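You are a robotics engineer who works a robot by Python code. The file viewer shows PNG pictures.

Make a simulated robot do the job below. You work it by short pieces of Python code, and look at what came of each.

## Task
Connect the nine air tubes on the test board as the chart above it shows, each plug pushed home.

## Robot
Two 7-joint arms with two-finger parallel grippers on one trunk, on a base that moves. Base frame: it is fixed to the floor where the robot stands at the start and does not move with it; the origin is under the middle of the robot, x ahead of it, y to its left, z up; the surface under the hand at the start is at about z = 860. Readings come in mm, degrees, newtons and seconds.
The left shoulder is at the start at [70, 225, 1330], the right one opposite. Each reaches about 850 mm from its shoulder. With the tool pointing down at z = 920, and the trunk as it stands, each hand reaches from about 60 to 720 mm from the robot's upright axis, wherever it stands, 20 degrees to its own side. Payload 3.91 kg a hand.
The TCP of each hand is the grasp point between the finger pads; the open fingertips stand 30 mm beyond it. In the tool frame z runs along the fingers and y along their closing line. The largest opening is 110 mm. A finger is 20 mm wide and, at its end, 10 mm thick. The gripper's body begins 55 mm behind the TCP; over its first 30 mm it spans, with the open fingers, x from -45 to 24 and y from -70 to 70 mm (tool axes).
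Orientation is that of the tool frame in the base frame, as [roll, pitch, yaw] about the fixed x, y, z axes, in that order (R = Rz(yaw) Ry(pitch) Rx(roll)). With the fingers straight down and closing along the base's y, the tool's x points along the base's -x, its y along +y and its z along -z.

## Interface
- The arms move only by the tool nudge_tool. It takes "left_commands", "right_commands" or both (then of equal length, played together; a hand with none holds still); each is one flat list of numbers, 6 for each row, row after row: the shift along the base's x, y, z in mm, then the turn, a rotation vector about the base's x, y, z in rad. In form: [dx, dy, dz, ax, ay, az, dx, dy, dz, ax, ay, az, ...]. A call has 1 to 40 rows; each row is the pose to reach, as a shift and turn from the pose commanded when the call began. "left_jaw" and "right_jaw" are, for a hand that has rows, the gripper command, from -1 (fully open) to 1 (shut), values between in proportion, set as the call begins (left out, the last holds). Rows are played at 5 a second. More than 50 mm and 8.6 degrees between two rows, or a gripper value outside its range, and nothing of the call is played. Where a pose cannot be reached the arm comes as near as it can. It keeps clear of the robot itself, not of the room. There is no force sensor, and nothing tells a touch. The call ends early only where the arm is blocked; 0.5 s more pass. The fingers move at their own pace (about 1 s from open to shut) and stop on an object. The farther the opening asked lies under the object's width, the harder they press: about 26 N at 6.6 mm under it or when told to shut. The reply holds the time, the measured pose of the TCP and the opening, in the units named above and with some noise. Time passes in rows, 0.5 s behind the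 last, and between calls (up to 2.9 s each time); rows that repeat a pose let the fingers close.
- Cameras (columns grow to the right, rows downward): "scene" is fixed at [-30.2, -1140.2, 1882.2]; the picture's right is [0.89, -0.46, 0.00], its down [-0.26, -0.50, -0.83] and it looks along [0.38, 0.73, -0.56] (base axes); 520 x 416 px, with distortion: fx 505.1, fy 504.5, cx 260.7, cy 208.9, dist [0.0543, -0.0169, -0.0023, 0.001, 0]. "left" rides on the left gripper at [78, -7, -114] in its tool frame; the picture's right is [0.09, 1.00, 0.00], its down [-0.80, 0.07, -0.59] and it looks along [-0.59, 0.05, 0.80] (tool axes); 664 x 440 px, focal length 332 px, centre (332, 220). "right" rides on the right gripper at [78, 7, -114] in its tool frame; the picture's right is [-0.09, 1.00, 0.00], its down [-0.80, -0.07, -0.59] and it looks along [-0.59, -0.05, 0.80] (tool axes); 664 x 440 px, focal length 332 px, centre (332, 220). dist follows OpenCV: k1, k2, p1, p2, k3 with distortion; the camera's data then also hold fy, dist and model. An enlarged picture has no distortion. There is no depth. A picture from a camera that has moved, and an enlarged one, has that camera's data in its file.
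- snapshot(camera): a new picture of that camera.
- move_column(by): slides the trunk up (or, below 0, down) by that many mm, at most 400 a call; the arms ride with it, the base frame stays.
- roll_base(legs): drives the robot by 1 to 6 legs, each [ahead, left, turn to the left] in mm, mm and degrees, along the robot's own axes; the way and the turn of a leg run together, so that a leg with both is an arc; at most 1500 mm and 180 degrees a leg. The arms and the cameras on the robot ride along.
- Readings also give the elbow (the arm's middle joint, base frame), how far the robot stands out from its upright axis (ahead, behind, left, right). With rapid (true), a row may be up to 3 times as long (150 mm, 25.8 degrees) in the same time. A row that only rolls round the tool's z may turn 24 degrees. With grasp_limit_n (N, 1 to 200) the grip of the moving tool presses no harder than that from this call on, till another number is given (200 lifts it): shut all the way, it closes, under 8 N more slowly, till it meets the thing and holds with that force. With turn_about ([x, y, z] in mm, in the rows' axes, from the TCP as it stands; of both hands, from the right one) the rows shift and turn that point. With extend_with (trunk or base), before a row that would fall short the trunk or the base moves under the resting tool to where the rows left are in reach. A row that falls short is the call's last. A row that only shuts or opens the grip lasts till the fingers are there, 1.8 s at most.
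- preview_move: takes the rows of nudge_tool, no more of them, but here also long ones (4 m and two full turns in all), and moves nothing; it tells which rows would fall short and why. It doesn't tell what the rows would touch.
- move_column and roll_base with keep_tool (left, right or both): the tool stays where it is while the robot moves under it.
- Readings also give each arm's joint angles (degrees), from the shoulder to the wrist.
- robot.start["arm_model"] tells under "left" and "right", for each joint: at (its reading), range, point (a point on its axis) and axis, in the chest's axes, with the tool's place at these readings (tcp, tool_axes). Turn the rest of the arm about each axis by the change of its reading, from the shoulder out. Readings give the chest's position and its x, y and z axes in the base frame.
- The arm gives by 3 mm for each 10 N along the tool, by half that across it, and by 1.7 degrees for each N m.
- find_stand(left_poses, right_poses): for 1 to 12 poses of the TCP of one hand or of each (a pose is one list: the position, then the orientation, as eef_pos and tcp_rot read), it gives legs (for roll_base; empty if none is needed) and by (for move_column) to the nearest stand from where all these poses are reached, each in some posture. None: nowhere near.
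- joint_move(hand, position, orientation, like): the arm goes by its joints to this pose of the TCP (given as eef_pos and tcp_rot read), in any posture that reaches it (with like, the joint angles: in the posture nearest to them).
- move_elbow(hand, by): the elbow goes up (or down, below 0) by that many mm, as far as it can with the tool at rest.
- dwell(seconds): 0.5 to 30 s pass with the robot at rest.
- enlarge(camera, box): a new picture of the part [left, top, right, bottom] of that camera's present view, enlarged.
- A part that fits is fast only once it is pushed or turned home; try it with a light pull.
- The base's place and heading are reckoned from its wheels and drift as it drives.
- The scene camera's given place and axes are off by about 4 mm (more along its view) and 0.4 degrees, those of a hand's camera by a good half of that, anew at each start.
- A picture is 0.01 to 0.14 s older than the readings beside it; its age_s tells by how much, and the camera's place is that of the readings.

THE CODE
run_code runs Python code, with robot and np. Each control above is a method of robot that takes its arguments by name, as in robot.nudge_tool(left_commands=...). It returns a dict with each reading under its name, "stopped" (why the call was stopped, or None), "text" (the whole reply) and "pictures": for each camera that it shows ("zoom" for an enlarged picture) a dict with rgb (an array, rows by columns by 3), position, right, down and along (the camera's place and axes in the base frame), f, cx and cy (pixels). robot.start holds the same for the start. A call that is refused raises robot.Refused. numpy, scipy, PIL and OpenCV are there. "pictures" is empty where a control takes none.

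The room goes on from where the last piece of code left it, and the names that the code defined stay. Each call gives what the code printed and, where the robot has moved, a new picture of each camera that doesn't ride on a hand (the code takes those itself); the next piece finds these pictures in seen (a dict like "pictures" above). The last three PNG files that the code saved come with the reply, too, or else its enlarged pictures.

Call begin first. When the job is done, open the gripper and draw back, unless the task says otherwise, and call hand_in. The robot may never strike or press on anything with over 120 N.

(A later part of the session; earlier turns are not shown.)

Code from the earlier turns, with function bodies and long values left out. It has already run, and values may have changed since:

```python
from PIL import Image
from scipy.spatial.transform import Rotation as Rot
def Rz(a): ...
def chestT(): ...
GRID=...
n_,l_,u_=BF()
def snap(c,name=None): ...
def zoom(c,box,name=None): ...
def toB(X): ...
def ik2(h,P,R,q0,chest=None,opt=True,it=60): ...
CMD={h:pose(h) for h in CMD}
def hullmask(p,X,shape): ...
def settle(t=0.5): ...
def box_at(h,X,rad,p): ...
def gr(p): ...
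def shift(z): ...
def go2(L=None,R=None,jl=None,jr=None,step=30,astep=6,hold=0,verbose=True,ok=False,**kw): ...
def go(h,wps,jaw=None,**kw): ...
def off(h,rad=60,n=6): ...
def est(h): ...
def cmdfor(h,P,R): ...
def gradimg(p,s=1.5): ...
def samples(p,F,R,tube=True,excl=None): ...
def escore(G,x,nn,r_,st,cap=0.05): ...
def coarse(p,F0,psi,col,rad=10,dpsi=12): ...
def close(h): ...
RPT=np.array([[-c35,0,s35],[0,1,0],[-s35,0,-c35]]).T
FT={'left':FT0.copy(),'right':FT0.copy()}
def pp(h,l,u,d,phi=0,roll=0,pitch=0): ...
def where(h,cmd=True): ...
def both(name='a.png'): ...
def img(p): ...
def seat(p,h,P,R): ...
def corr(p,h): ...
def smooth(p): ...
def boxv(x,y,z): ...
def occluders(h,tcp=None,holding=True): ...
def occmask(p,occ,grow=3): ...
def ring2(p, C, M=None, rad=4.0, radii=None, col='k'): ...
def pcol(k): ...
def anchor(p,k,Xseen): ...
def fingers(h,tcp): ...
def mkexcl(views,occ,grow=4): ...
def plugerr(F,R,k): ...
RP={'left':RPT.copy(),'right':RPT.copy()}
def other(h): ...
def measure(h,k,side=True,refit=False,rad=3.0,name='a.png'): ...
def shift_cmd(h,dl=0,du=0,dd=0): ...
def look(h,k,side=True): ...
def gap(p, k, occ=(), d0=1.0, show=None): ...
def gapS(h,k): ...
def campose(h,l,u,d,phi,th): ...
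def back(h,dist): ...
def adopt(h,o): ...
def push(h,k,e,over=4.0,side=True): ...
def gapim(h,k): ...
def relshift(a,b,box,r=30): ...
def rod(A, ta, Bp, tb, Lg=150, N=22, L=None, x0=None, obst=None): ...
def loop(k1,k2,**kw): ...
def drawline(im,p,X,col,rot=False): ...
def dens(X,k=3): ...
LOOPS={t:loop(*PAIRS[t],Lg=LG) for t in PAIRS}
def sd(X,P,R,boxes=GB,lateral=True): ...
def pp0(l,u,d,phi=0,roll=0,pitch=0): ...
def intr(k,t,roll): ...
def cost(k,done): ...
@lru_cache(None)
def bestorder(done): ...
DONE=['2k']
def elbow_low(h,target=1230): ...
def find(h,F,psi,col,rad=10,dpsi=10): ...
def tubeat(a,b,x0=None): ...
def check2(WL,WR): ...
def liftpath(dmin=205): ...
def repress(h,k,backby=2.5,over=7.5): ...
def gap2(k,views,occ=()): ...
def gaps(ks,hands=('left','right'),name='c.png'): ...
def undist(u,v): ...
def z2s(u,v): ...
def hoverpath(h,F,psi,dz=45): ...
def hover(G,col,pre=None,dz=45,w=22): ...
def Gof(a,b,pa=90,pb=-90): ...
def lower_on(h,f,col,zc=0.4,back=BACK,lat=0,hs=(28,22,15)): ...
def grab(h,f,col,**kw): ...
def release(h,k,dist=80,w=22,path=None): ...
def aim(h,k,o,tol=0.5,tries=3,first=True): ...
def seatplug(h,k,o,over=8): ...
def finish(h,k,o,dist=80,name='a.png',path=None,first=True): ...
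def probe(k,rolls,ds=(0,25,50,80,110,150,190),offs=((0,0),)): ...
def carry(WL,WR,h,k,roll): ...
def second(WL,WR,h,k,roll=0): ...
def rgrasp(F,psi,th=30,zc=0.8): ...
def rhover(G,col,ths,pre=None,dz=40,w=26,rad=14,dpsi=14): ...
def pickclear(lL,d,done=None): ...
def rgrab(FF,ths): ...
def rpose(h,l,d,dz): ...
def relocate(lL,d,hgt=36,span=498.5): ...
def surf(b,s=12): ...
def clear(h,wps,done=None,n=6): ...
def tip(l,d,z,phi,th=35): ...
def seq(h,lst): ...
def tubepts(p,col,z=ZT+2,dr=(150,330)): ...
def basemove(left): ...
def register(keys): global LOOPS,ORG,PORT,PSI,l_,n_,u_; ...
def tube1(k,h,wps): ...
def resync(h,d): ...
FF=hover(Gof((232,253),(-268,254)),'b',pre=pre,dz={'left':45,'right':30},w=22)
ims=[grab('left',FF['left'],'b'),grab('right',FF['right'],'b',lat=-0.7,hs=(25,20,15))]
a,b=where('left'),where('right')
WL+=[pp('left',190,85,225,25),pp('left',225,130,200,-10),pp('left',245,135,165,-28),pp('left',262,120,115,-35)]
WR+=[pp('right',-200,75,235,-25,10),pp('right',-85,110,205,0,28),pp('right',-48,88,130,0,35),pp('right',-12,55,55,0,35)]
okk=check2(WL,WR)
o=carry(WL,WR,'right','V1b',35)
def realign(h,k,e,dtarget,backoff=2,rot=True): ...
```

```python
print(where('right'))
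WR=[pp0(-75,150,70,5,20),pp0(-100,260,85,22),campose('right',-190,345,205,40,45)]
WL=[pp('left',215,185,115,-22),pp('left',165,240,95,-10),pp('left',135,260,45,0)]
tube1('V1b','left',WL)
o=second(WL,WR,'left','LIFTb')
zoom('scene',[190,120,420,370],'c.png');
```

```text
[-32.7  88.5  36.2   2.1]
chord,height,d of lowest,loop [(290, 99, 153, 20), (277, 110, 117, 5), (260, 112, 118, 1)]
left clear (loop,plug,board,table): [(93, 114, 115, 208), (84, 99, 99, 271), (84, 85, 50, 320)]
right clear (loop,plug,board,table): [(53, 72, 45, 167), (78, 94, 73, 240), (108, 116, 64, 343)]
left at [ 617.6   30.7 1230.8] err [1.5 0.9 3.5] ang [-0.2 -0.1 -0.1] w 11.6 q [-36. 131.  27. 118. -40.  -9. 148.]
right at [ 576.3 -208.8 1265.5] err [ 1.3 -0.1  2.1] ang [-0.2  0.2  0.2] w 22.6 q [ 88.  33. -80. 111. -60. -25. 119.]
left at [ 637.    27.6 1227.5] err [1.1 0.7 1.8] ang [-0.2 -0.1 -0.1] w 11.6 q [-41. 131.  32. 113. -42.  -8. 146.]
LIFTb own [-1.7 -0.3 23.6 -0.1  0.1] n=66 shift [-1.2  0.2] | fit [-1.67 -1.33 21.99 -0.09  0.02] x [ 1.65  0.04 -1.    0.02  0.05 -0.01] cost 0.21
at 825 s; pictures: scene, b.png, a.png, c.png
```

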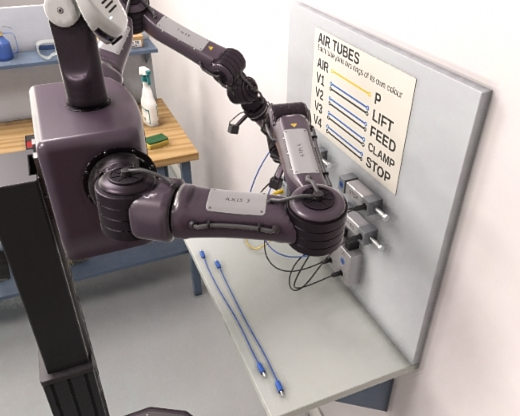

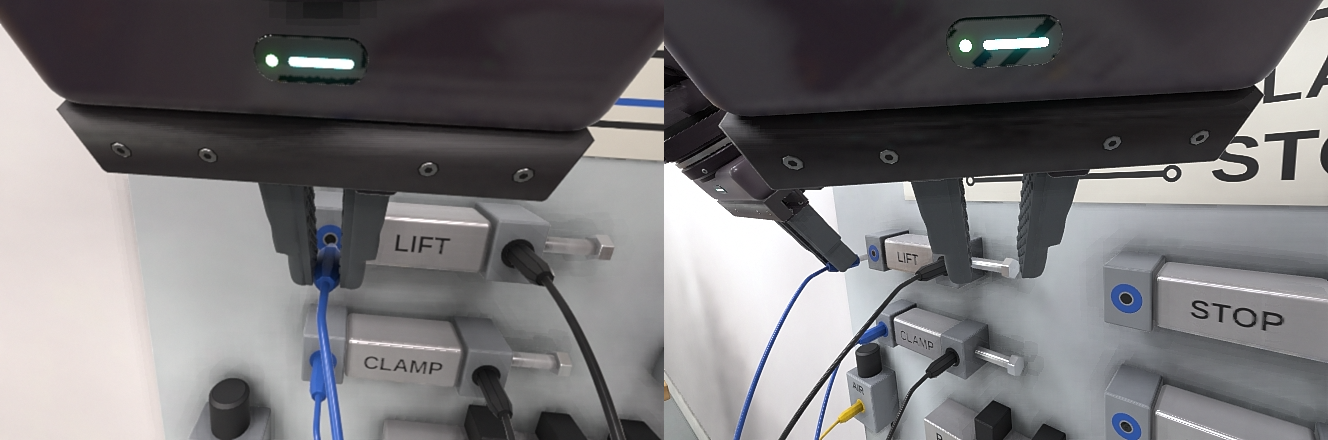

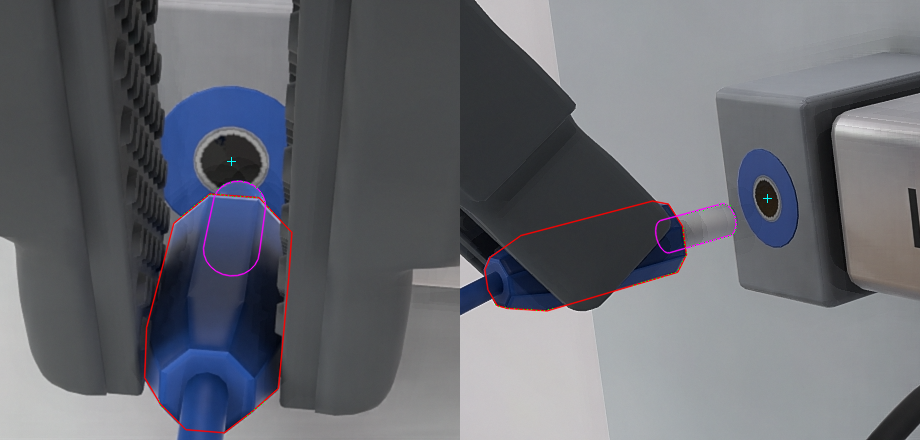

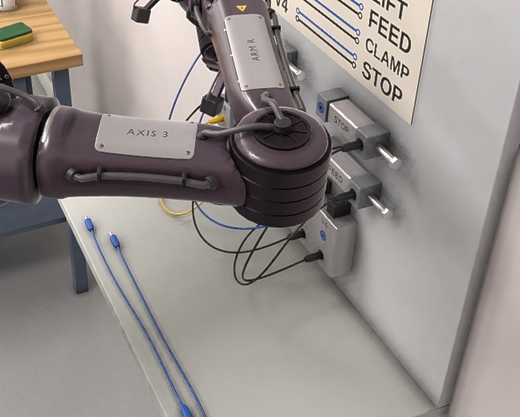

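```python
finish('left','LIFTb',o,dist=45)
DONE.append('1b')
probe('V4b',[-30,-20,-10,0],offs=((0,0),(20,35)))
probe('STOPb',[0],offs=((0,0),))
```

```text
LIFTb own [ 0.1  0.8 17.1 -0.1 -0. ] n=38 shift [-1.1  1. ] | fit [ 0.2   0.54 16.5   0.05  0.06] x [ 0.6   0.02 -0.24 -0.03 -0.07  0.13] cost 0.30
LIFTb own [-0.2 -0.5 17.   0.   0.1] n=45 shift [-1.2  0.4] | fit [-0.23 -0.45 17.05  0.    0.06] x [-0.05 -0.    0.03 -0.04 -0.   -0.03] cost 0.29
LIFTb short of home by reading (7 before, push, push, pull): [7.6, -1.5, -1.6, -1.2]
LIFTb GAP 0.11 coarse 0.5 9 0.48 rings [15] [ 0.39 -0.07 -0.19 -9.99 -0.88 -0.22]
V4b -30 (0, 0) [28, 29, 31, 33, 21, 19, 38]
V4b -30 (20, 35) [28, 29, 34, 42, 44, 56, 78]
V4b -20 (0, 0) [33, 25, 28, 25, 19, 18, 37]
V4b -20 (20, 35) [33, 25, 35, 38, 42, 54, 76]
V4b -10 (0, 0) [19, 14, 15, 13, 17, 17, 35]
V4b -10 (20, 35) [19, 14, 22, 25, 39, 53, 74]
V4b 0 (0, 0) [4, 1, 1, 1, 3, 15, 34]
V4b 0 (20, 35) [4, 1, 8, 14, 24, 46, 72]
STOPb 0 (0, 0) [83, 88, 88, 91, 97, 111, 132]
at 841 s; pictures: scene, a.png
```

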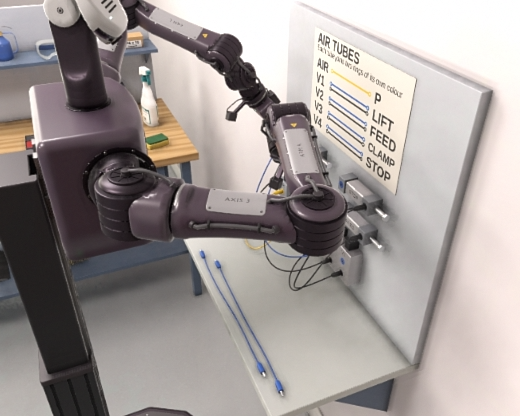

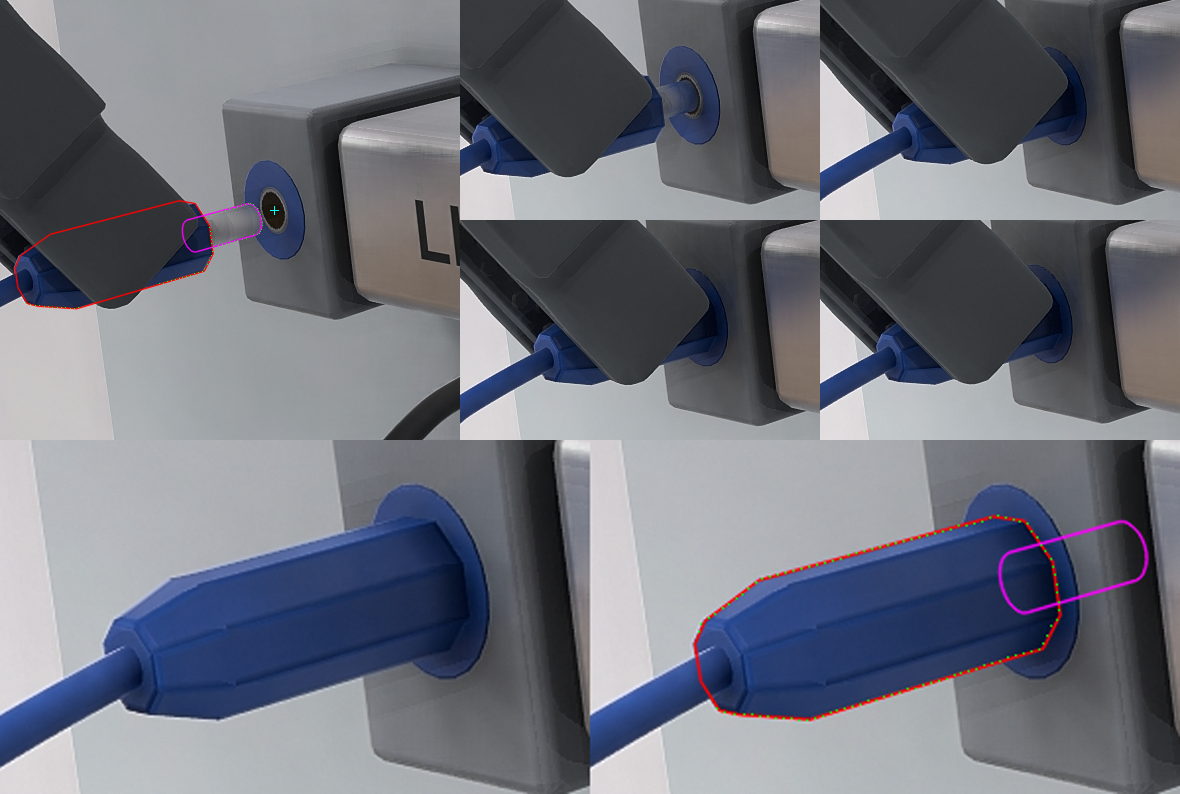

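```python
WL=[pp0(200,310,100,-5),pp0(255,170,190,-10),pp0(200,40,235,5)]
WR=[pp0(-105,170,110,15),pp0(-140,85,215,10),pp0(-380,40,235,0)]
clear('left',WL);clear('right',WR)
if go2(WL,WR,preview=True,step=45,astep=8):
    go2(WL,WR,step=28,astep=6)
    for h in('left','right'): elbow_low(h)
```

```text
left clear (loop,plug,board,table): [(34, 39, 49, 375), (82, 106, 123, 247), (99, 193, 203, 117)]
right clear (loop,plug,board,table): [(86, 112, 68, 247), (83, 127, 125, 162), (52, 200, 217, 117)]
left at [ 437.1  109.4 1010.1] err [2.2 0.8 2. ] ang [-0.1  0.  -0. ] w 22.4 q [-44.  35.  15. 127. -27. -44.  55.]
right at [ 383.8 -467.6 1009.9] err [-0.2 -0.8  1.8] ang [-0.3 -0.1  0.5] w 22.6 q [  68.   76. -125.  130.    2.  -52.   96.]
left [-44.  35.  15. 127. -27. -44.  55.] [-6.6, 210.2, 1237.4]
right [-36.  47. -10. 130.  -5. -53.  52.] [-31.7, -631.8, 1248.5]
at 850 s; pictures: scene
```

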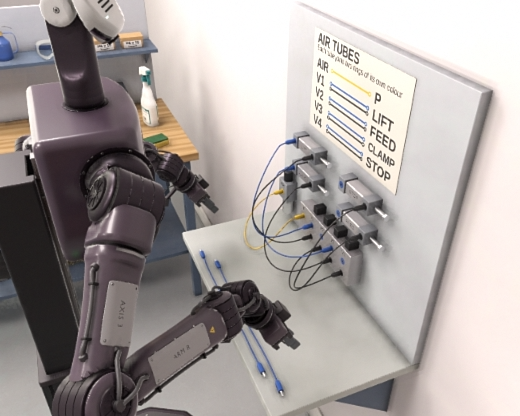

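```python
FF=hover(Gof((84,282),(-414,288)),'b',dz={'left':35,'right':45},w=21)
```

```text
left clear (loop,plug,board,table): [(72, 201, 229, 117), (72, 205, 233, 72), (50, 194, 226, 36)]
right clear (loop,plug,board,table): [(126, 239, 245, 117), (137, 240, 245, 72), (79, 214, 237, 46)]
left [-36.  37. -12. 130.   9. -58.  39.] [25.6, 215.8, 1219.0]
right [-37.  45.  -8. 129.  -3. -57.  55.] [-33.5, -623.4, 1240.7]
left at [403.5 -32.  930.5] err [ 0.2 -1.4  3.8] ang [0.1 0.2 0.4] w 21.6 q [  11.   31.  -61.  100.   16. -109.  129.]
right at [ 358.5 -472.1  936.4] err [ 0.1 -1.4 -0.3] ang [0.  0.6 0.4] w 21.6 q [  25.   40.  -84.  100.   64. -113.   97.]
left plug [406.4  -2.4 866.3] 84.2 score 0.85 board [ 84.5 -76.7 281.4]
right plug [ 354.  -496.6  866.3] -100.7 score 0.89 board [-412.4  -76.8  290.1]
at 858 s; pictures: scene, b.png, a.png
```

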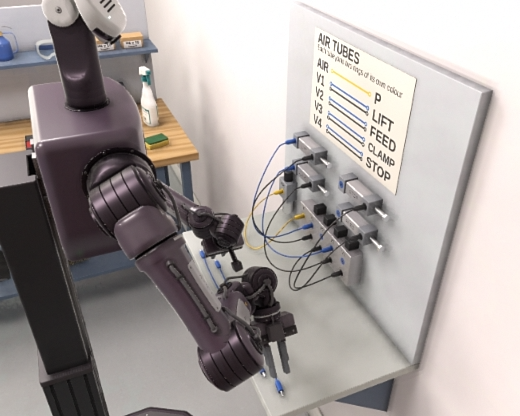

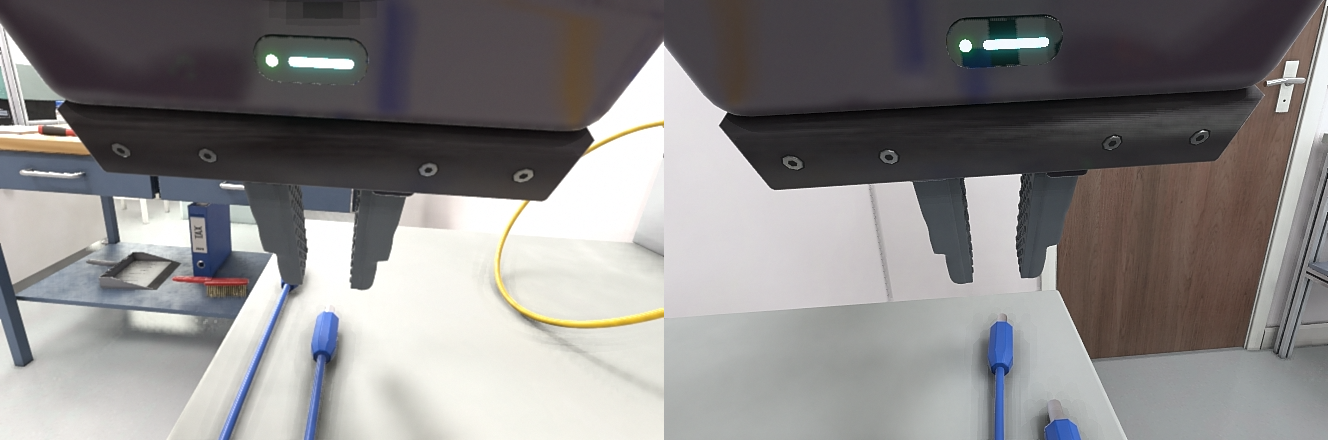

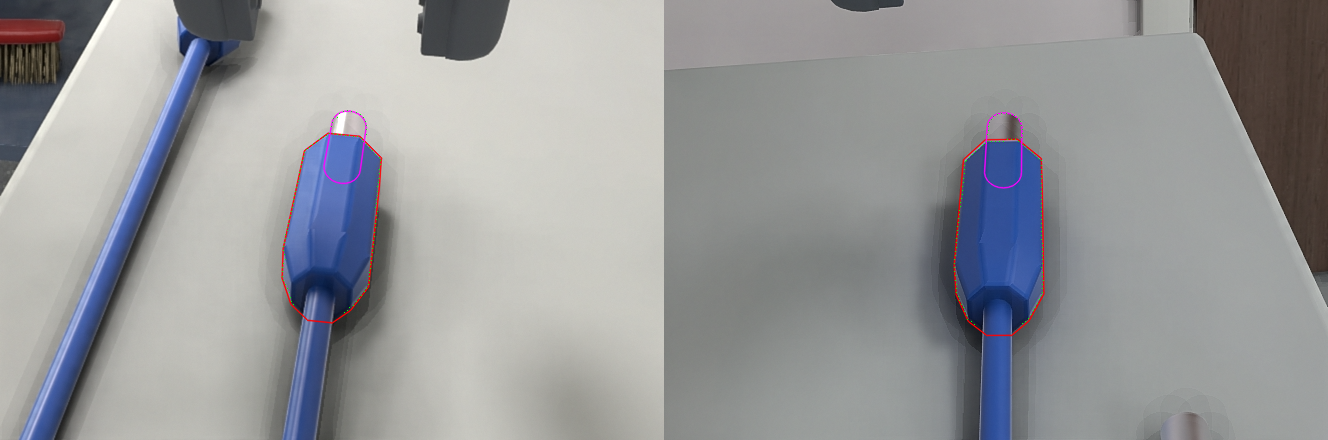

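```python
ims=[grab('left',FF['left'],'b',lat=-0.7),grab('right',FF['right'],'b')]
Image.fromarray(np.vstack(ims)).save('a.png')
a,b=where('left'),where('right'); print(a,b)
WL=[pp('left',a[0]-2,a[1]+10,a[2],a[3]),pp('left',a[0]-3,-34,a[2]-3,84),pp('left',65,20,255,58)]
WR=[pp('right',b[0]+2,b[1]+10,b[2],b[3]),pp('right',b[0]+3,-34,b[2]-3,-86),pp('right',-397,20,260,-60)]
WL+=[pp('left',-30,75,228,25),pp('left',-145,95,200,0,-15),pp('left',-160,78,130,0,-20),pp('left',-176,49,55,0,-20)]
WR+=[pp('right',-420,80,228,-22),pp('right',-455,125,185,10),pp('right',-460,130,140,28),pp('right',-455,122,90,38)]
okk=check2(WL,WR)
```

```text
left plug [406.9  -2.5 866.3] 84.2 score 0.91
left at [404.3 -31.7 891.6] err [ 0.6 -0.7  3.6] ang [ 0.2 -0.1  0.1] w 21.6 q [  11.   28.  -62.   92.   16. -103.  130.]
left at [404.3 -31.6 892. ] err [ 0.6 -0.6  4. ] ang [ 0.2 -0.1  0. ] w 11.6 q [  11.   28.  -62.   93.   16. -103.  130.]
right plug [ 354.6 -497.4  866.3] -100.3 score 0.93
right at [ 359.8 -468.8  892.2] err [ 0.  -0.9  2.5] ang [0.1 0.4 0.2] w 21.6 q [  16.   32.  -74.   89.   63. -107.   97.]
right at [ 359.7 -468.4  892.6] err [-0.1 -0.5  2.9] ang [0.2 0.5 0.7] w 11.5 q [  16.   32.  -74.   89.   63. -106.   97.]
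[ 85.1 -80.1 280.9  88.9] [-412.4  -78.4  289.7  -95.9]
chord,height,loop,hands [(433, 1, 125, 90), (431, 10, 131, 87), (410, 44, 109, 83), (366, 94, 103, 157), (317, 119, 108, 229), (318, 116, 58, 241), (307, 92, 5, 234)]
left clear (loop,plug,board,table): [(51, 194, 225, -1), (51, 193, 225, 13), (45, 194, 220, 52), (56, 196, 221, 107), (78, 180, 204, 155), (49, 109, 134, 149), (36, 42, 59, 120)]
right clear (loop,plug,board,table): [(60, 201, 228, 1), (65, 205, 234, 15), (89, 220, 227, 52), (109, 220, 225, 107), (144, 229, 222, 165), (181, 232, 175, 203), (179, 210, 121, 199)]
at 870 s; pictures: scene, a.png
```

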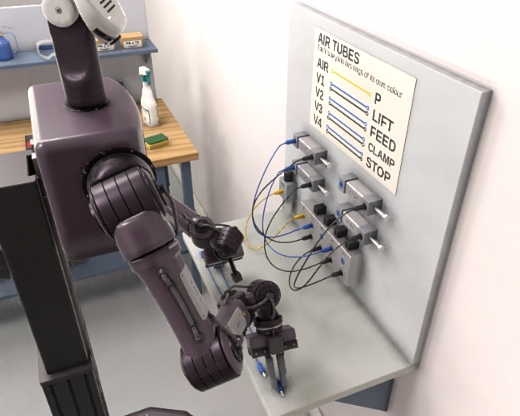

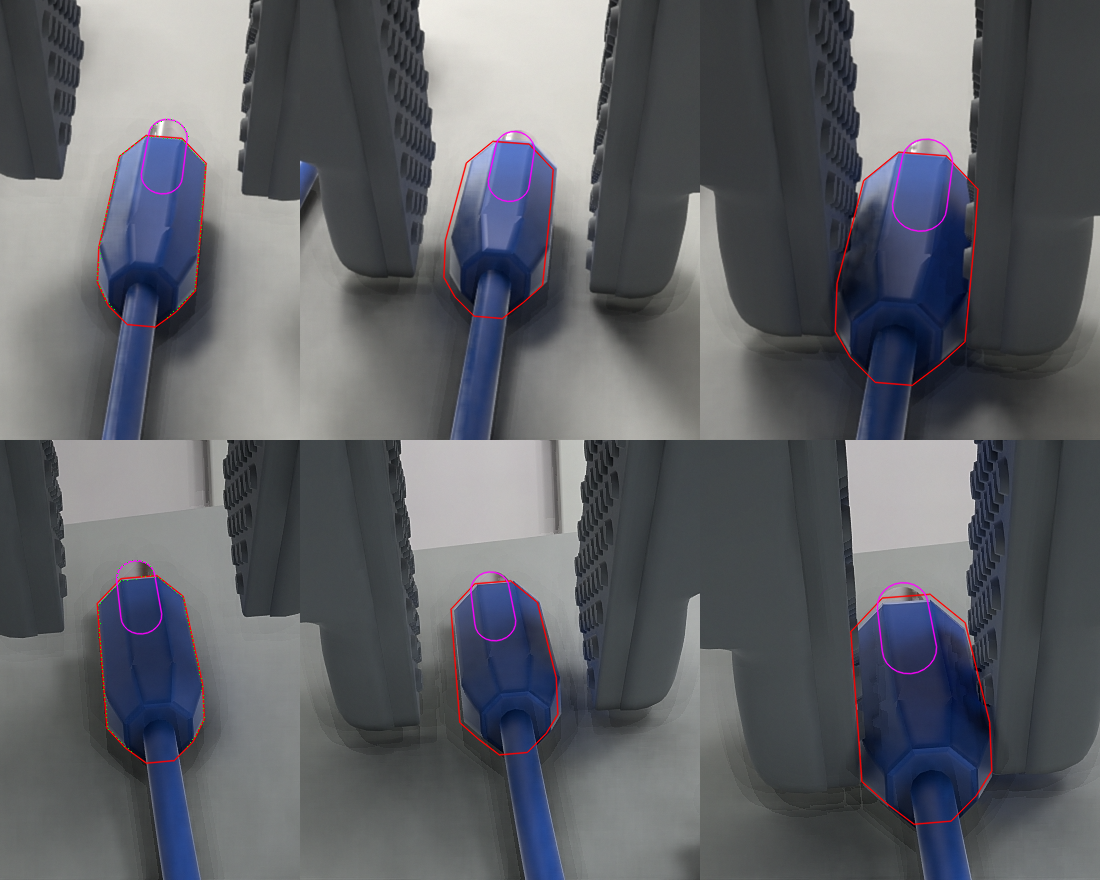

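```python
assert okk
FT['right']=FT['right']-0.5*RPT[:,2]
o=carry(WL,WR,'left','V4b',-20)
```

```text
left at [ 580.7 -271.8 1018. ] err [ 0.2 -1.1  2.4] ang [-0.1  0.1  0.4] w 11.6 q [ 26.  19. -53.  92. -20. -56.  86.]
right at [ 526.1 -572.6 1092.6] err [1.1 0.  2.5] ang [-0.1 -0.   0.6] w 11.5 q [  7.  58.  -4. 100. -67. -13.  55.]
left at [ 610.7 -277.4 1008.8] err [ 0.6 -1.1  2.7] ang [-0.1  0.1  0.4] w 11.6 q [ 29.  15. -52.  85. -21. -52.  84.]
V4b own [-0.1  0.8 24.   0.3 -0.1] n=50 shift [-0.8  0.3] | fit [ 0.08  0.91 21.98  0.91  2.02] x [ 1.98  0.12 -0.3   0.71 -2.22 -0.17] cost 0.42
at 884 s; pictures: scene, b.png, c.png, a.png
```

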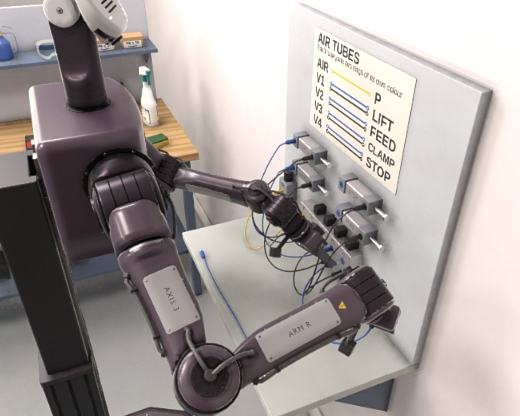

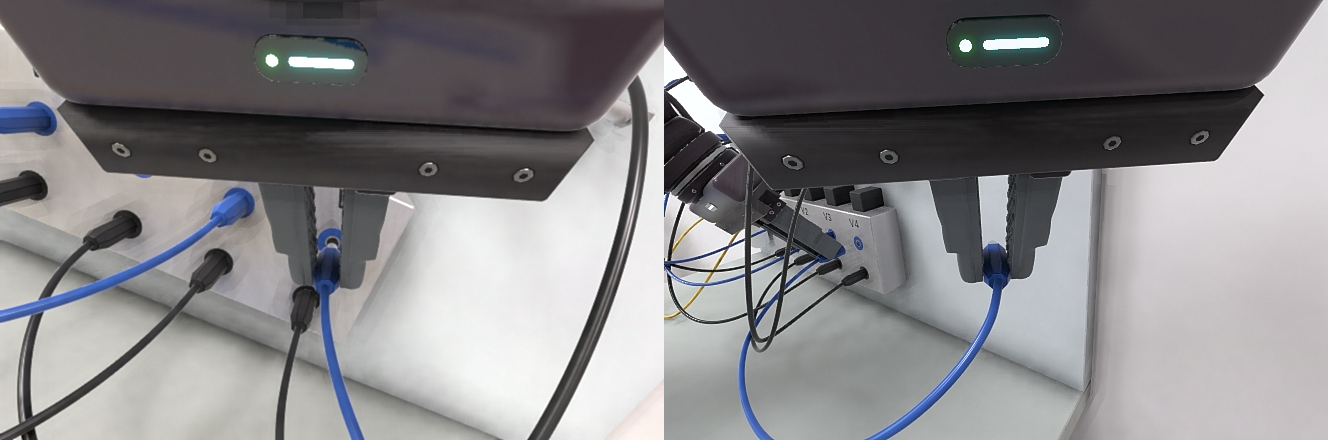

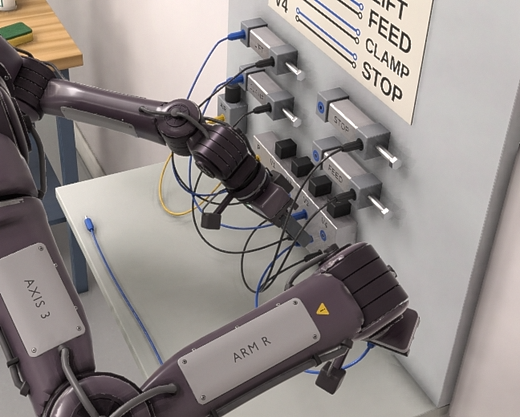

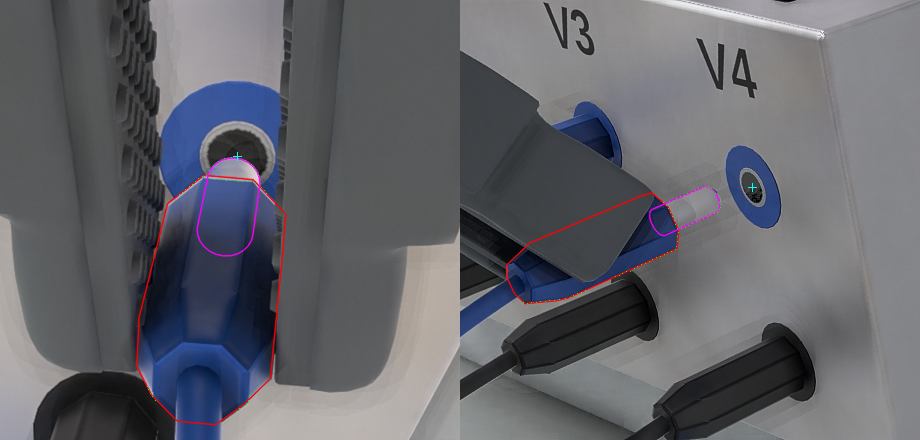

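```python
finish('left','V4b',o,dist=70)
```

```text
V4b own [ 0.3  0.2 17.  -0.1  0.2] n=42 shift [-0.3  0.4] | fit [ 0.31  0.23 17.12 -0.12  0.28] x [-0.13 -0.01  0.04  0.89 -0.09 -0.09] cost 0.36
V4b short of home by reading (7 before, push, push, pull): [7.2, -1.3, -1.4, -1.0]
V4b GAP 0.18 coarse 0.0 -18 0.78 rings [19] [-0.18  0.02 -0.06 -0.13 -0.21  0.57]
at 899 s; pictures: scene, a.png
```

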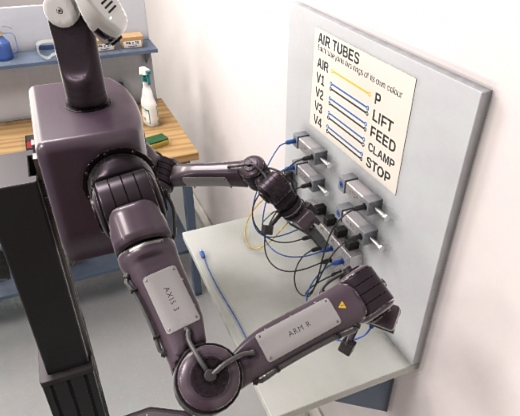

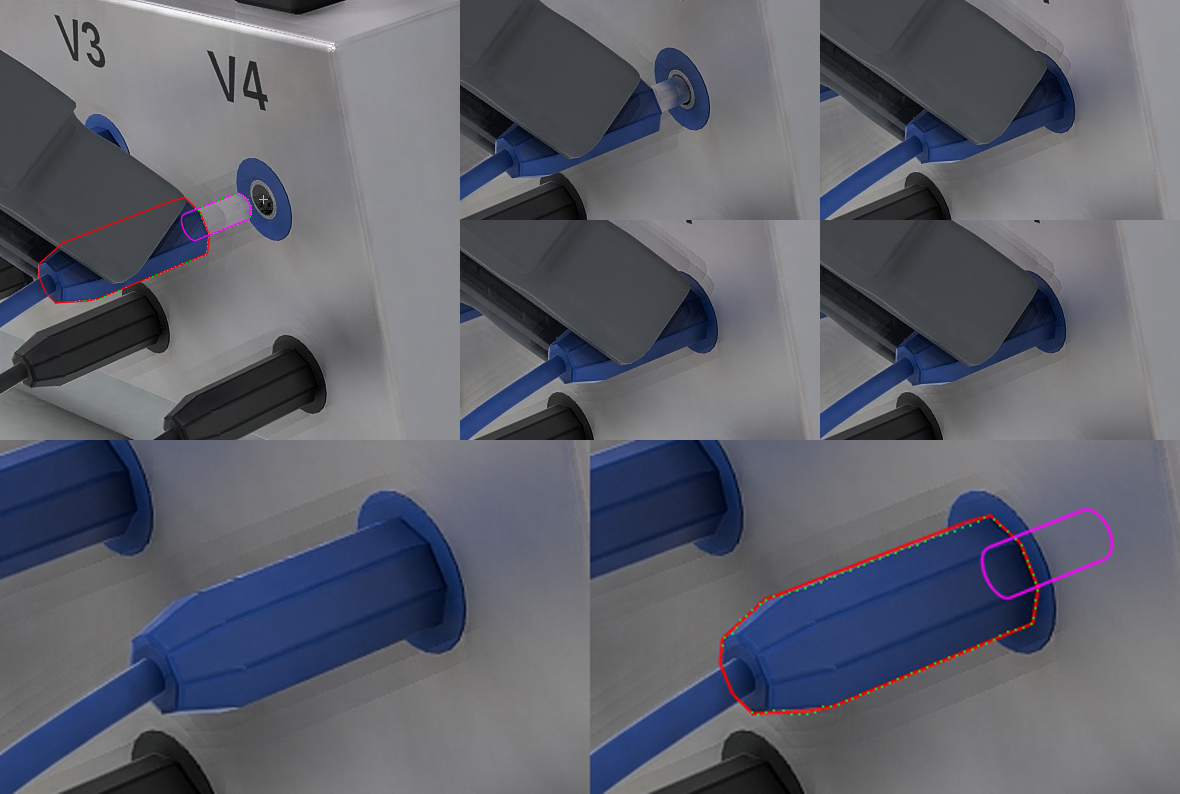

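```python
print(where('left'))
WL=[pp0(-125,160,75,0,-8),pp0(-95,300,85,-15),pp0(20,325,85,-35),campose('left',190,365,200,-42,42)]
clear('left',WL); assert go2(WL,None,preview=True,step=45,astep=8)
go('left',WL,step=22,astep=5)
WR=[pp('right',-380,195,130,28),pp('right',-280,265,135,15),pp('right',-170,275,115,5),pp('right',-135,260,45,0)]
tube1('V4b','right',WR); clear('right',WR); print(go2(None,WR,preview=True,step=45,astep=8))
```

```text
[-158.7   93.9   38.8   -0.9]
left clear (loop,plug,board,table): [(57, 61, 49, 177), (83, 99, 78, 258), (65, 76, 84, 382), (51, 58, 66, 384)]
left at [ 596.     0.3 1275.1] err [ 0.1 -0.5  1.5] ang [-0.1 -0.1  0.3] w 22.6 q [ 98.  77. -90. 115. -54.   6.  90.]
chord,height,d of lowest,loop [(291, 103, 135, 27), (281, 115, 120, 2), (259, 113, 123, 25), (227, 108, 122, 31)]
right clear (loop,plug,board,table): [(117, 163, 128, 212), (63, 112, 130, 285), (53, 93, 117, 345), (74, 84, 49, 338)]
right hand would fall short: row 9 (row 9: joint 5, 7 at its end (1 is at the shoulder); short by 18.0 mm and 2.0 degrees; another posture of the arm reaches the last pose; with extend_with the robot looks for a place from which the rows are in reach)
False
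at 906 s; pictures: scene
```

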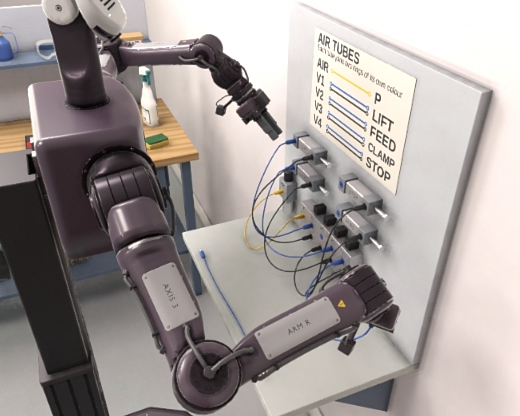

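```python
for ro in(15,25):
    WR=[pp('right',-380,195,130,28,5),pp('right',-280,265,135,20,ro*0.7),pp('right',-170,272,115,10,ro),pp('right',-135,260,45,0,ro)]
    clear('right',WR+[pp('right',-135,262,0,0,ro)])
    ok_=go2(None,WR+[pp('right',-135,260,-8,0,ro),pp('right',-150,305,35,0,ro)],preview=True,step=45,astep=8); print(ro,ok_,ik2('right',*pp('right',-135,260,20,0,ro),[95,35,-90,105,-75,-25,155])[:2])
    if ok_: break
```

```text
right clear (loop,plug,board,table): [(117, 163, 128, 211), (66, 112, 129, 283), (47, 90, 115, 340), (69, 83, 49, 333), (65, 68, 4, 333)]
15 True (array([ 87.8,  26.4, -84.4,  97.9, -68.7, -29.6, 159.1]), 12.9)
at 906 s; pictures: scene
```

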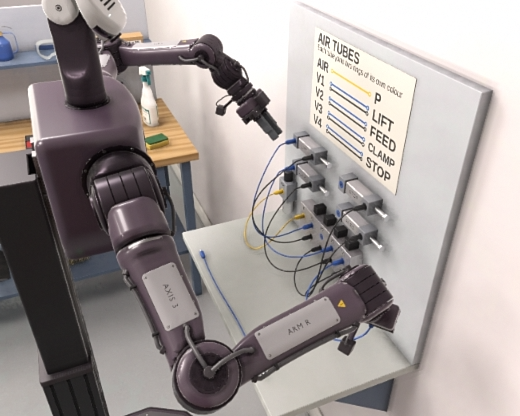

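```python
def approach(h,k,W,roll):
    go(h,W,step=18,astep=5)
    o_=off(h); l,u=np.array(GRID[k])-[o_[:3]@l_,o_[2]]
    go(h,pp(h,l,u,26,0,roll),step=4,hold=1); settle(); both('b.png'); zoom('scene',[190,120,420,370],'c.png')
    return measure(h,k,refit=True)
o=approach('right','STOPb',WR,15)
```

```text
right at [ 593.9 -245.1 1230.6] err [1.2 0.8 2.9] ang [-0.2  0.1  0.6] w 11.5 q [ 85.  27. -79. 104. -75. -32. 163.]
right at [ 613.8 -247.8 1229.3] err [2.2 0.6 2.5] ang [-0.2  0.1  0.6] w 11.5 q [ 85.  27. -79. 100. -73. -32. 159.]
STOPb own [-1.   0.1 25.   0.6 -0.1] n=52 shift [-0.9  0.7] | fit [-0.81 -0.51 23.65  0.71  0.07] x [ 1.36 -0.06 -0.64  0.07 -0.12  0.15] cost 0.22
at 914 s; pictures: scene, b.png, c.png, a.png
```

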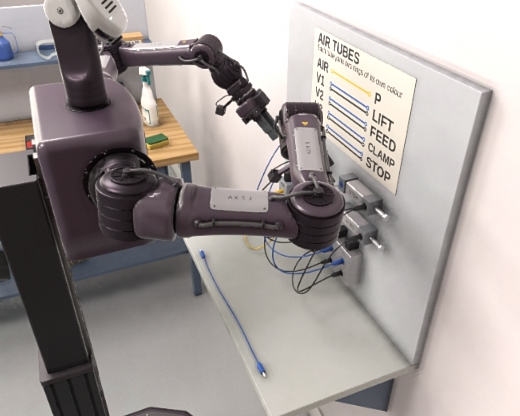

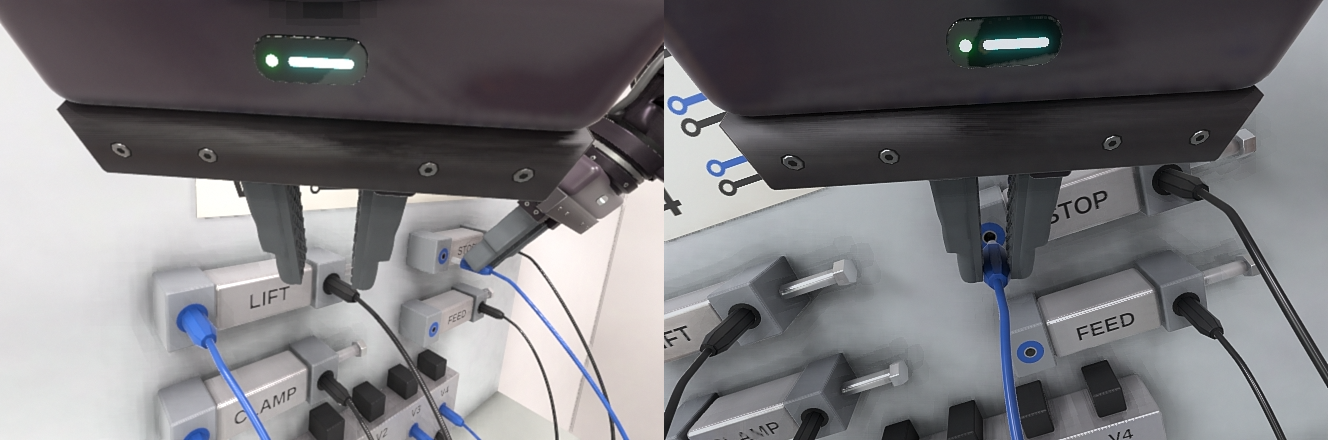

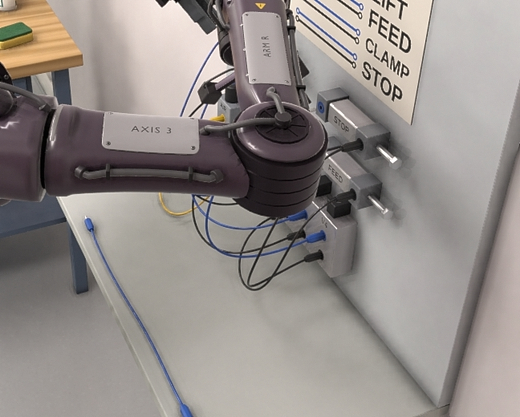

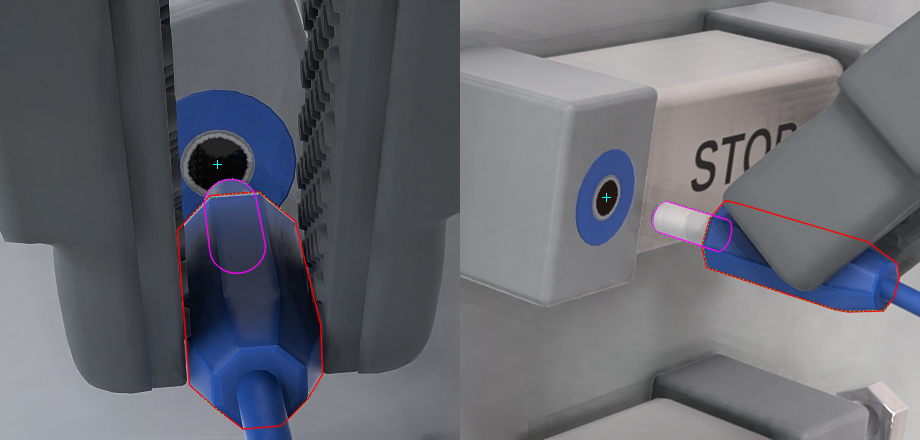

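```python
finish('right','STOPb',o,dist=45)
DONE.append('4b')
probe('V2b',[-15,0,10,20],offs=((0,0),(-10,35)))
probe('FEEDb',[-60,-45,-30,45,60],offs=((0,0),(30,0),(-20,20)))
c,A=chestT()
for r in(-35,-45,-55): print(r,[ik2(h,*pp0(l,u,d,0,r),[45,15,-65,90,-30,-50,90])[:2] for h in('left','right') for l,u,d in((-135,172,0),(-105,172,120))])
print(toB(LOOPS['4b'])[::2])
```

```text
STOPb own [-0.2 -0.2 17.2  0.3  0. ] n=45 shift [-1.   0.4] | fit [-0.23 -0.17 17.3   0.36  0.03] x [-0.08  0.01  0.04 -0.14 -0.    0.06] cost 0.22
STOPb short of home by reading (7 before, push, push, pull): [8.5, -0.8, -1.0, -0.5]
STOPb GAP 0.11 coarse 0.0 18 0.75 rings [42] [-0.11 -0.02 -0.04 -1.6  -0.13 -0.27]
V2b -15 (0, 0) [-7, -3, 0, -3, -2, 5, 40]
V2b -15 (-10, 35) [-7, -3, 3, 0, 8, 26, 37]
V2b 0 (0, 0) [23, 22, 11, 8, 8, 10, 35]
V2b 0 (-10, 35) [23, 22, 7, 3, 0, 15, 35]
V2b 10 (0, 0) [-6, -5, -4, -8, -11, -3, 30]
V2b 10 (-10, 35) [-6, -5, -5, -14, -16, 11, 34]
V2b 20 (0, 0) [-36, -32, -27, -14, -23, -7, 28]
V2b 20 (-10, 35) [-36, -32, -27, -16, -24, 8, 33]
FEEDb -60 (0, 0) [-15, -6, 4, 8, -5, -5, 22]
FEEDb -60 (30, 0) [-15, -6, 0, -2, 8, 20, 52]
FEEDb -60 (-20, 20) [-15, -6, 9, -3, -10, 11, 44]
FEEDb -45 (0, 0) [0, 9, 13, 0, -7, -4, 25]
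FEEDb -45 (30, 0) [0, 9, 13, 14, 7, 17, 48]
FEEDb -45 (-20, 20) [0, 9, 7, -8, -11, 12, 45]
FEEDb -30 (0, 0) [-8, 1, 1, -6, -10, -3, 27]
FEEDb -30 (30, 0) [-8, 1, 8, 6, 4, 13, 44]
FEEDb -30 (-20, 20) [-8, 1, -2, -12, -7, 12, 47]
FEEDb 45 (0, 0) [-9, -15, -13, -4, -1, 2, 31]
FEEDb 45 (30, 0) [-9, -15, -9, -1, -12, 2, 32]
FEEDb 45 (-20, 20) [-9, -15, -16, -3, 5, 29, 64]
FEEDb 60 (0, 0) [-10, -13, -22, -16, -2, 5, 30]
FEEDb 60 (30, 0) [-10, -13, -17, -8, -11, 0, 33]
FEEDb 60 (-20, 20) [-10, -13, -27, -12, 7, 33, 65]
-35 [(array([ 44.6,  30.5, -50.9,  95.6, -46. , -35.3, 120.6]), 38.0), (array([ 27.4,  43.7, -44.1, 122.3, -46. , -42.5, 125.5]), 21.7), (array([  51.3,    0.8,  -66.3,   73.7,   -8.1, -103. ,   50.2]), 12.0), (array([  47.2,    2.4,  -77.5,   91.6,    1. , -118. ,   53. ]), -3.0)]
-45 [(array([ 39. ,  32.9, -47.7,  96.1, -39.1, -26.3, 118.7]), 44.9), (array([ 18.6,  46.5, -39.4, 122.1, -35.6, -32.1, 120.1]), 21.9), (array([  55.3,   -2.5,  -74.1,   67. ,   -4.6, -106.2,   46.1]), 8.8), (array([  50.4,   -1.4,  -82.5,   84.9,    0.5, -122.1,   50.6]), -7.1)]
-55 [(array([ 33.6,  33.9, -44.6,  95.2, -33.3, -16.7, 117.7]), 48.8), (array([ 12.7,  48.8, -37.6, 120.6, -26.8, -20.8, 118.5]), 23.4), (array([  58.3,   -6.6,  -81.2,   59.4,   -3. , -108.7,   42.8]), 6.3), (array([  52.9,   -5.3,  -87.6,   78. ,   -0.1, -125.5,   47.7]), -10.5)]
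[[-180.    42.    30.3]
 [-178.3   36.5   69.8]
 [-172.    31.1  108.9]
 [-160.6   37.8  146.3]
 [-146.4   62.5  173.9]
 [-134.8   99.2  183.3]
 [-128.5  137.7  175.7]
 [-127.   173.   157. ]
 [-128.3  204.1  131.9]
 [-131.   231.1  102.6]
 [-133.7  252.3   68.9]
 [-135.   262.    30.3]]
at 928 s; pictures: scene, a.png
```

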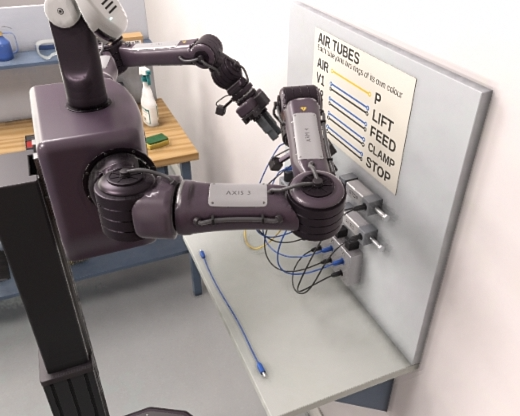

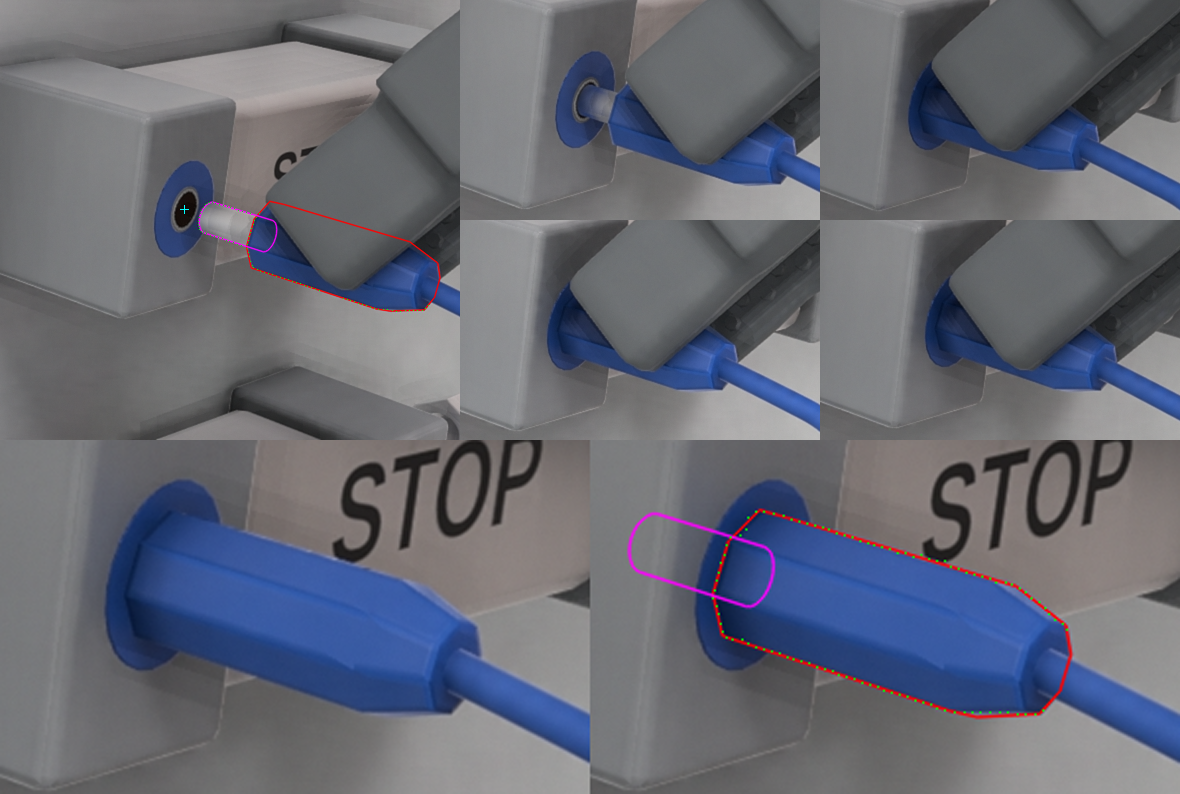

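```python
WR=[pp0(-190,320,95,12,18),pp0(-330,270,170,20,10),pp0(-360,120,225,15,0)]
WL=[pp0(170,330,110,-25),pp0(255,200,190,-20),pp0(170,120,225,-15)]
clear('left',WL);clear('right',WR)
assert go2(WL,WR,preview=True,step=45,astep=8)
go2(WL,WR,step=25,astep=6); settle()
def showloops(name='a.png',ts=None):
    ps=[snap('left'),snap('right')]; ims=[np.asarray(x['rgb']).astype(np.uint8).copy() for x in ps]
    for t in ts or DONE:
        for im,p in zip(ims,ps): drawline(im,p,LOOPS[t],(255,0,0))
    Image.fromarray(np.hstack([i[::-1,::-1] for i in ims])).save(name)
showloops(); zoom('scene',[220,120,400,320],'c.png');
```

```text
left clear (loop,plug,board,table): [(53, 62, 74, 388), (92, 117, 129, 277), (81, 192, 207, 197)]
right clear (loop,plug,board,table): [(38, 42, 44, 372), (70, 88, 108, 344), (107, 171, 177, 197)]
left at [ 445.2   87.4 1090.7] err [1.3 0.1 2.6] ang [-0.2  0.1 -0. ] w 22.6 q [  87.  105. -118.  136.  -28.  -23.   86.]
right at [ 396.7 -455.  1089.6] err [ 0.7 -0.   1.5] ang [ 0.2 -0.1  0.4] w 22.7 q [ 57.  88. -92. 140. -28. -40. 100.]
at 933 s; pictures: scene, a.png, c.png
```

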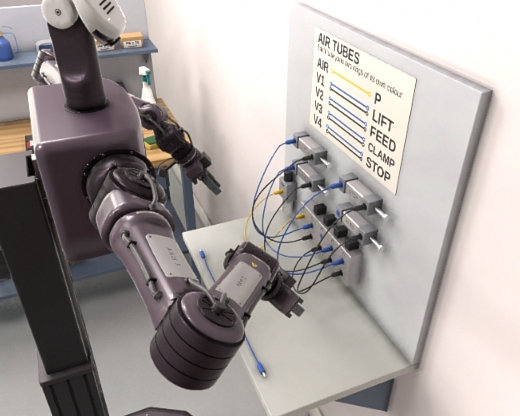

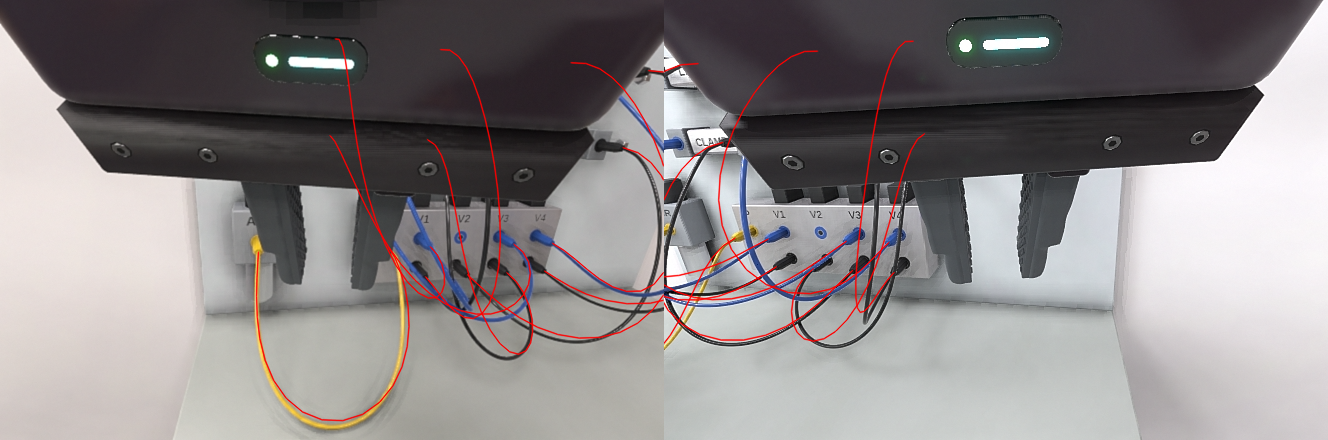

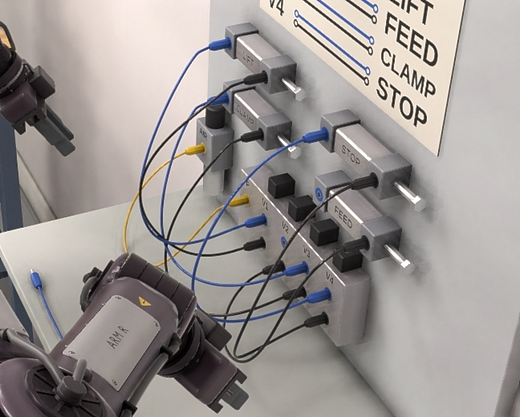

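```python
import inspect
print(where('left'),where('right'))
zoom('scene',[190,120,420,370],'c.png')
```

```text
[169.2 119.7 221.7 -15. ] [-359.3  118.9  222.3   15. ]
at 933 s; pictures: c.png
```

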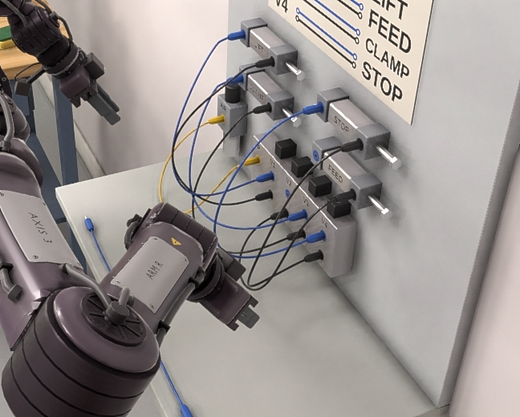

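```python
print(GRID)
FF=hover(Gof((150,307),(-349,307)),'b',dz={'left':35,'right':35},w=22)
```

```text
{'AIR': (210, 42), 'P': (55, 42), 'CLAMPb': (135, 172), 'CLAMPk': (25, 172), 'LIFTb': (135, 262), 'LIFTk': (25, 262), 'FEEDb': (-135, 172), 'FEEDk': (-245, 172), 'STOPb': (-135, 262), 'STOPk': (-245, 262), 'V1b': (0, 42), 'V1k': (0, 0), 'V2b': (-60, 42), 'V2k': (-60, 0), 'V3b': (-120, 42), 'V3k': (-120, 0), 'V4b': (-180, 42), 'V4k': (-180, 0)}
left clear (loop,plug,board,table): [(75, 203, 224, 117), (90, 218, 240, 72), (78, 219, 251, 36)]
right clear (loop,plug,board,table): [(99, 220, 233, 117), (100, 225, 247, 72), (82, 227, 251, 36)]
left [-38.  51.  -7. 130.  -5. -55.  63.] [52.6, 262.3, 1264.9]
right [-22.  49. -33. 129.  21. -64.  46.] [15.0, -638.3, 1234.9]
left at [384.   37.3 929.2] err [-0.2 -0.1  2.5] ang [ 0.1 -0.   0. ] w 22.6 q [  23.   42.  -86.  102.   66. -111.   98.]
right at [ 346.4 -405.3  927.8] err [ 1.2 -1.   1.1] ang [-0.1  0.3  0.6] w 22.7 q [  26.   32.  -88.   98.   54. -115.  110.]
left plug [385.1  63.6 866.3] 81.9 score 0.81 board [148.4 -76.7 308.4]
right plug [ 342.5 -432.   866.3] -95.3 score 0.84 board [-349.1  -76.8  307.3]
at 945 s; pictures: scene, b.png, a.png
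```

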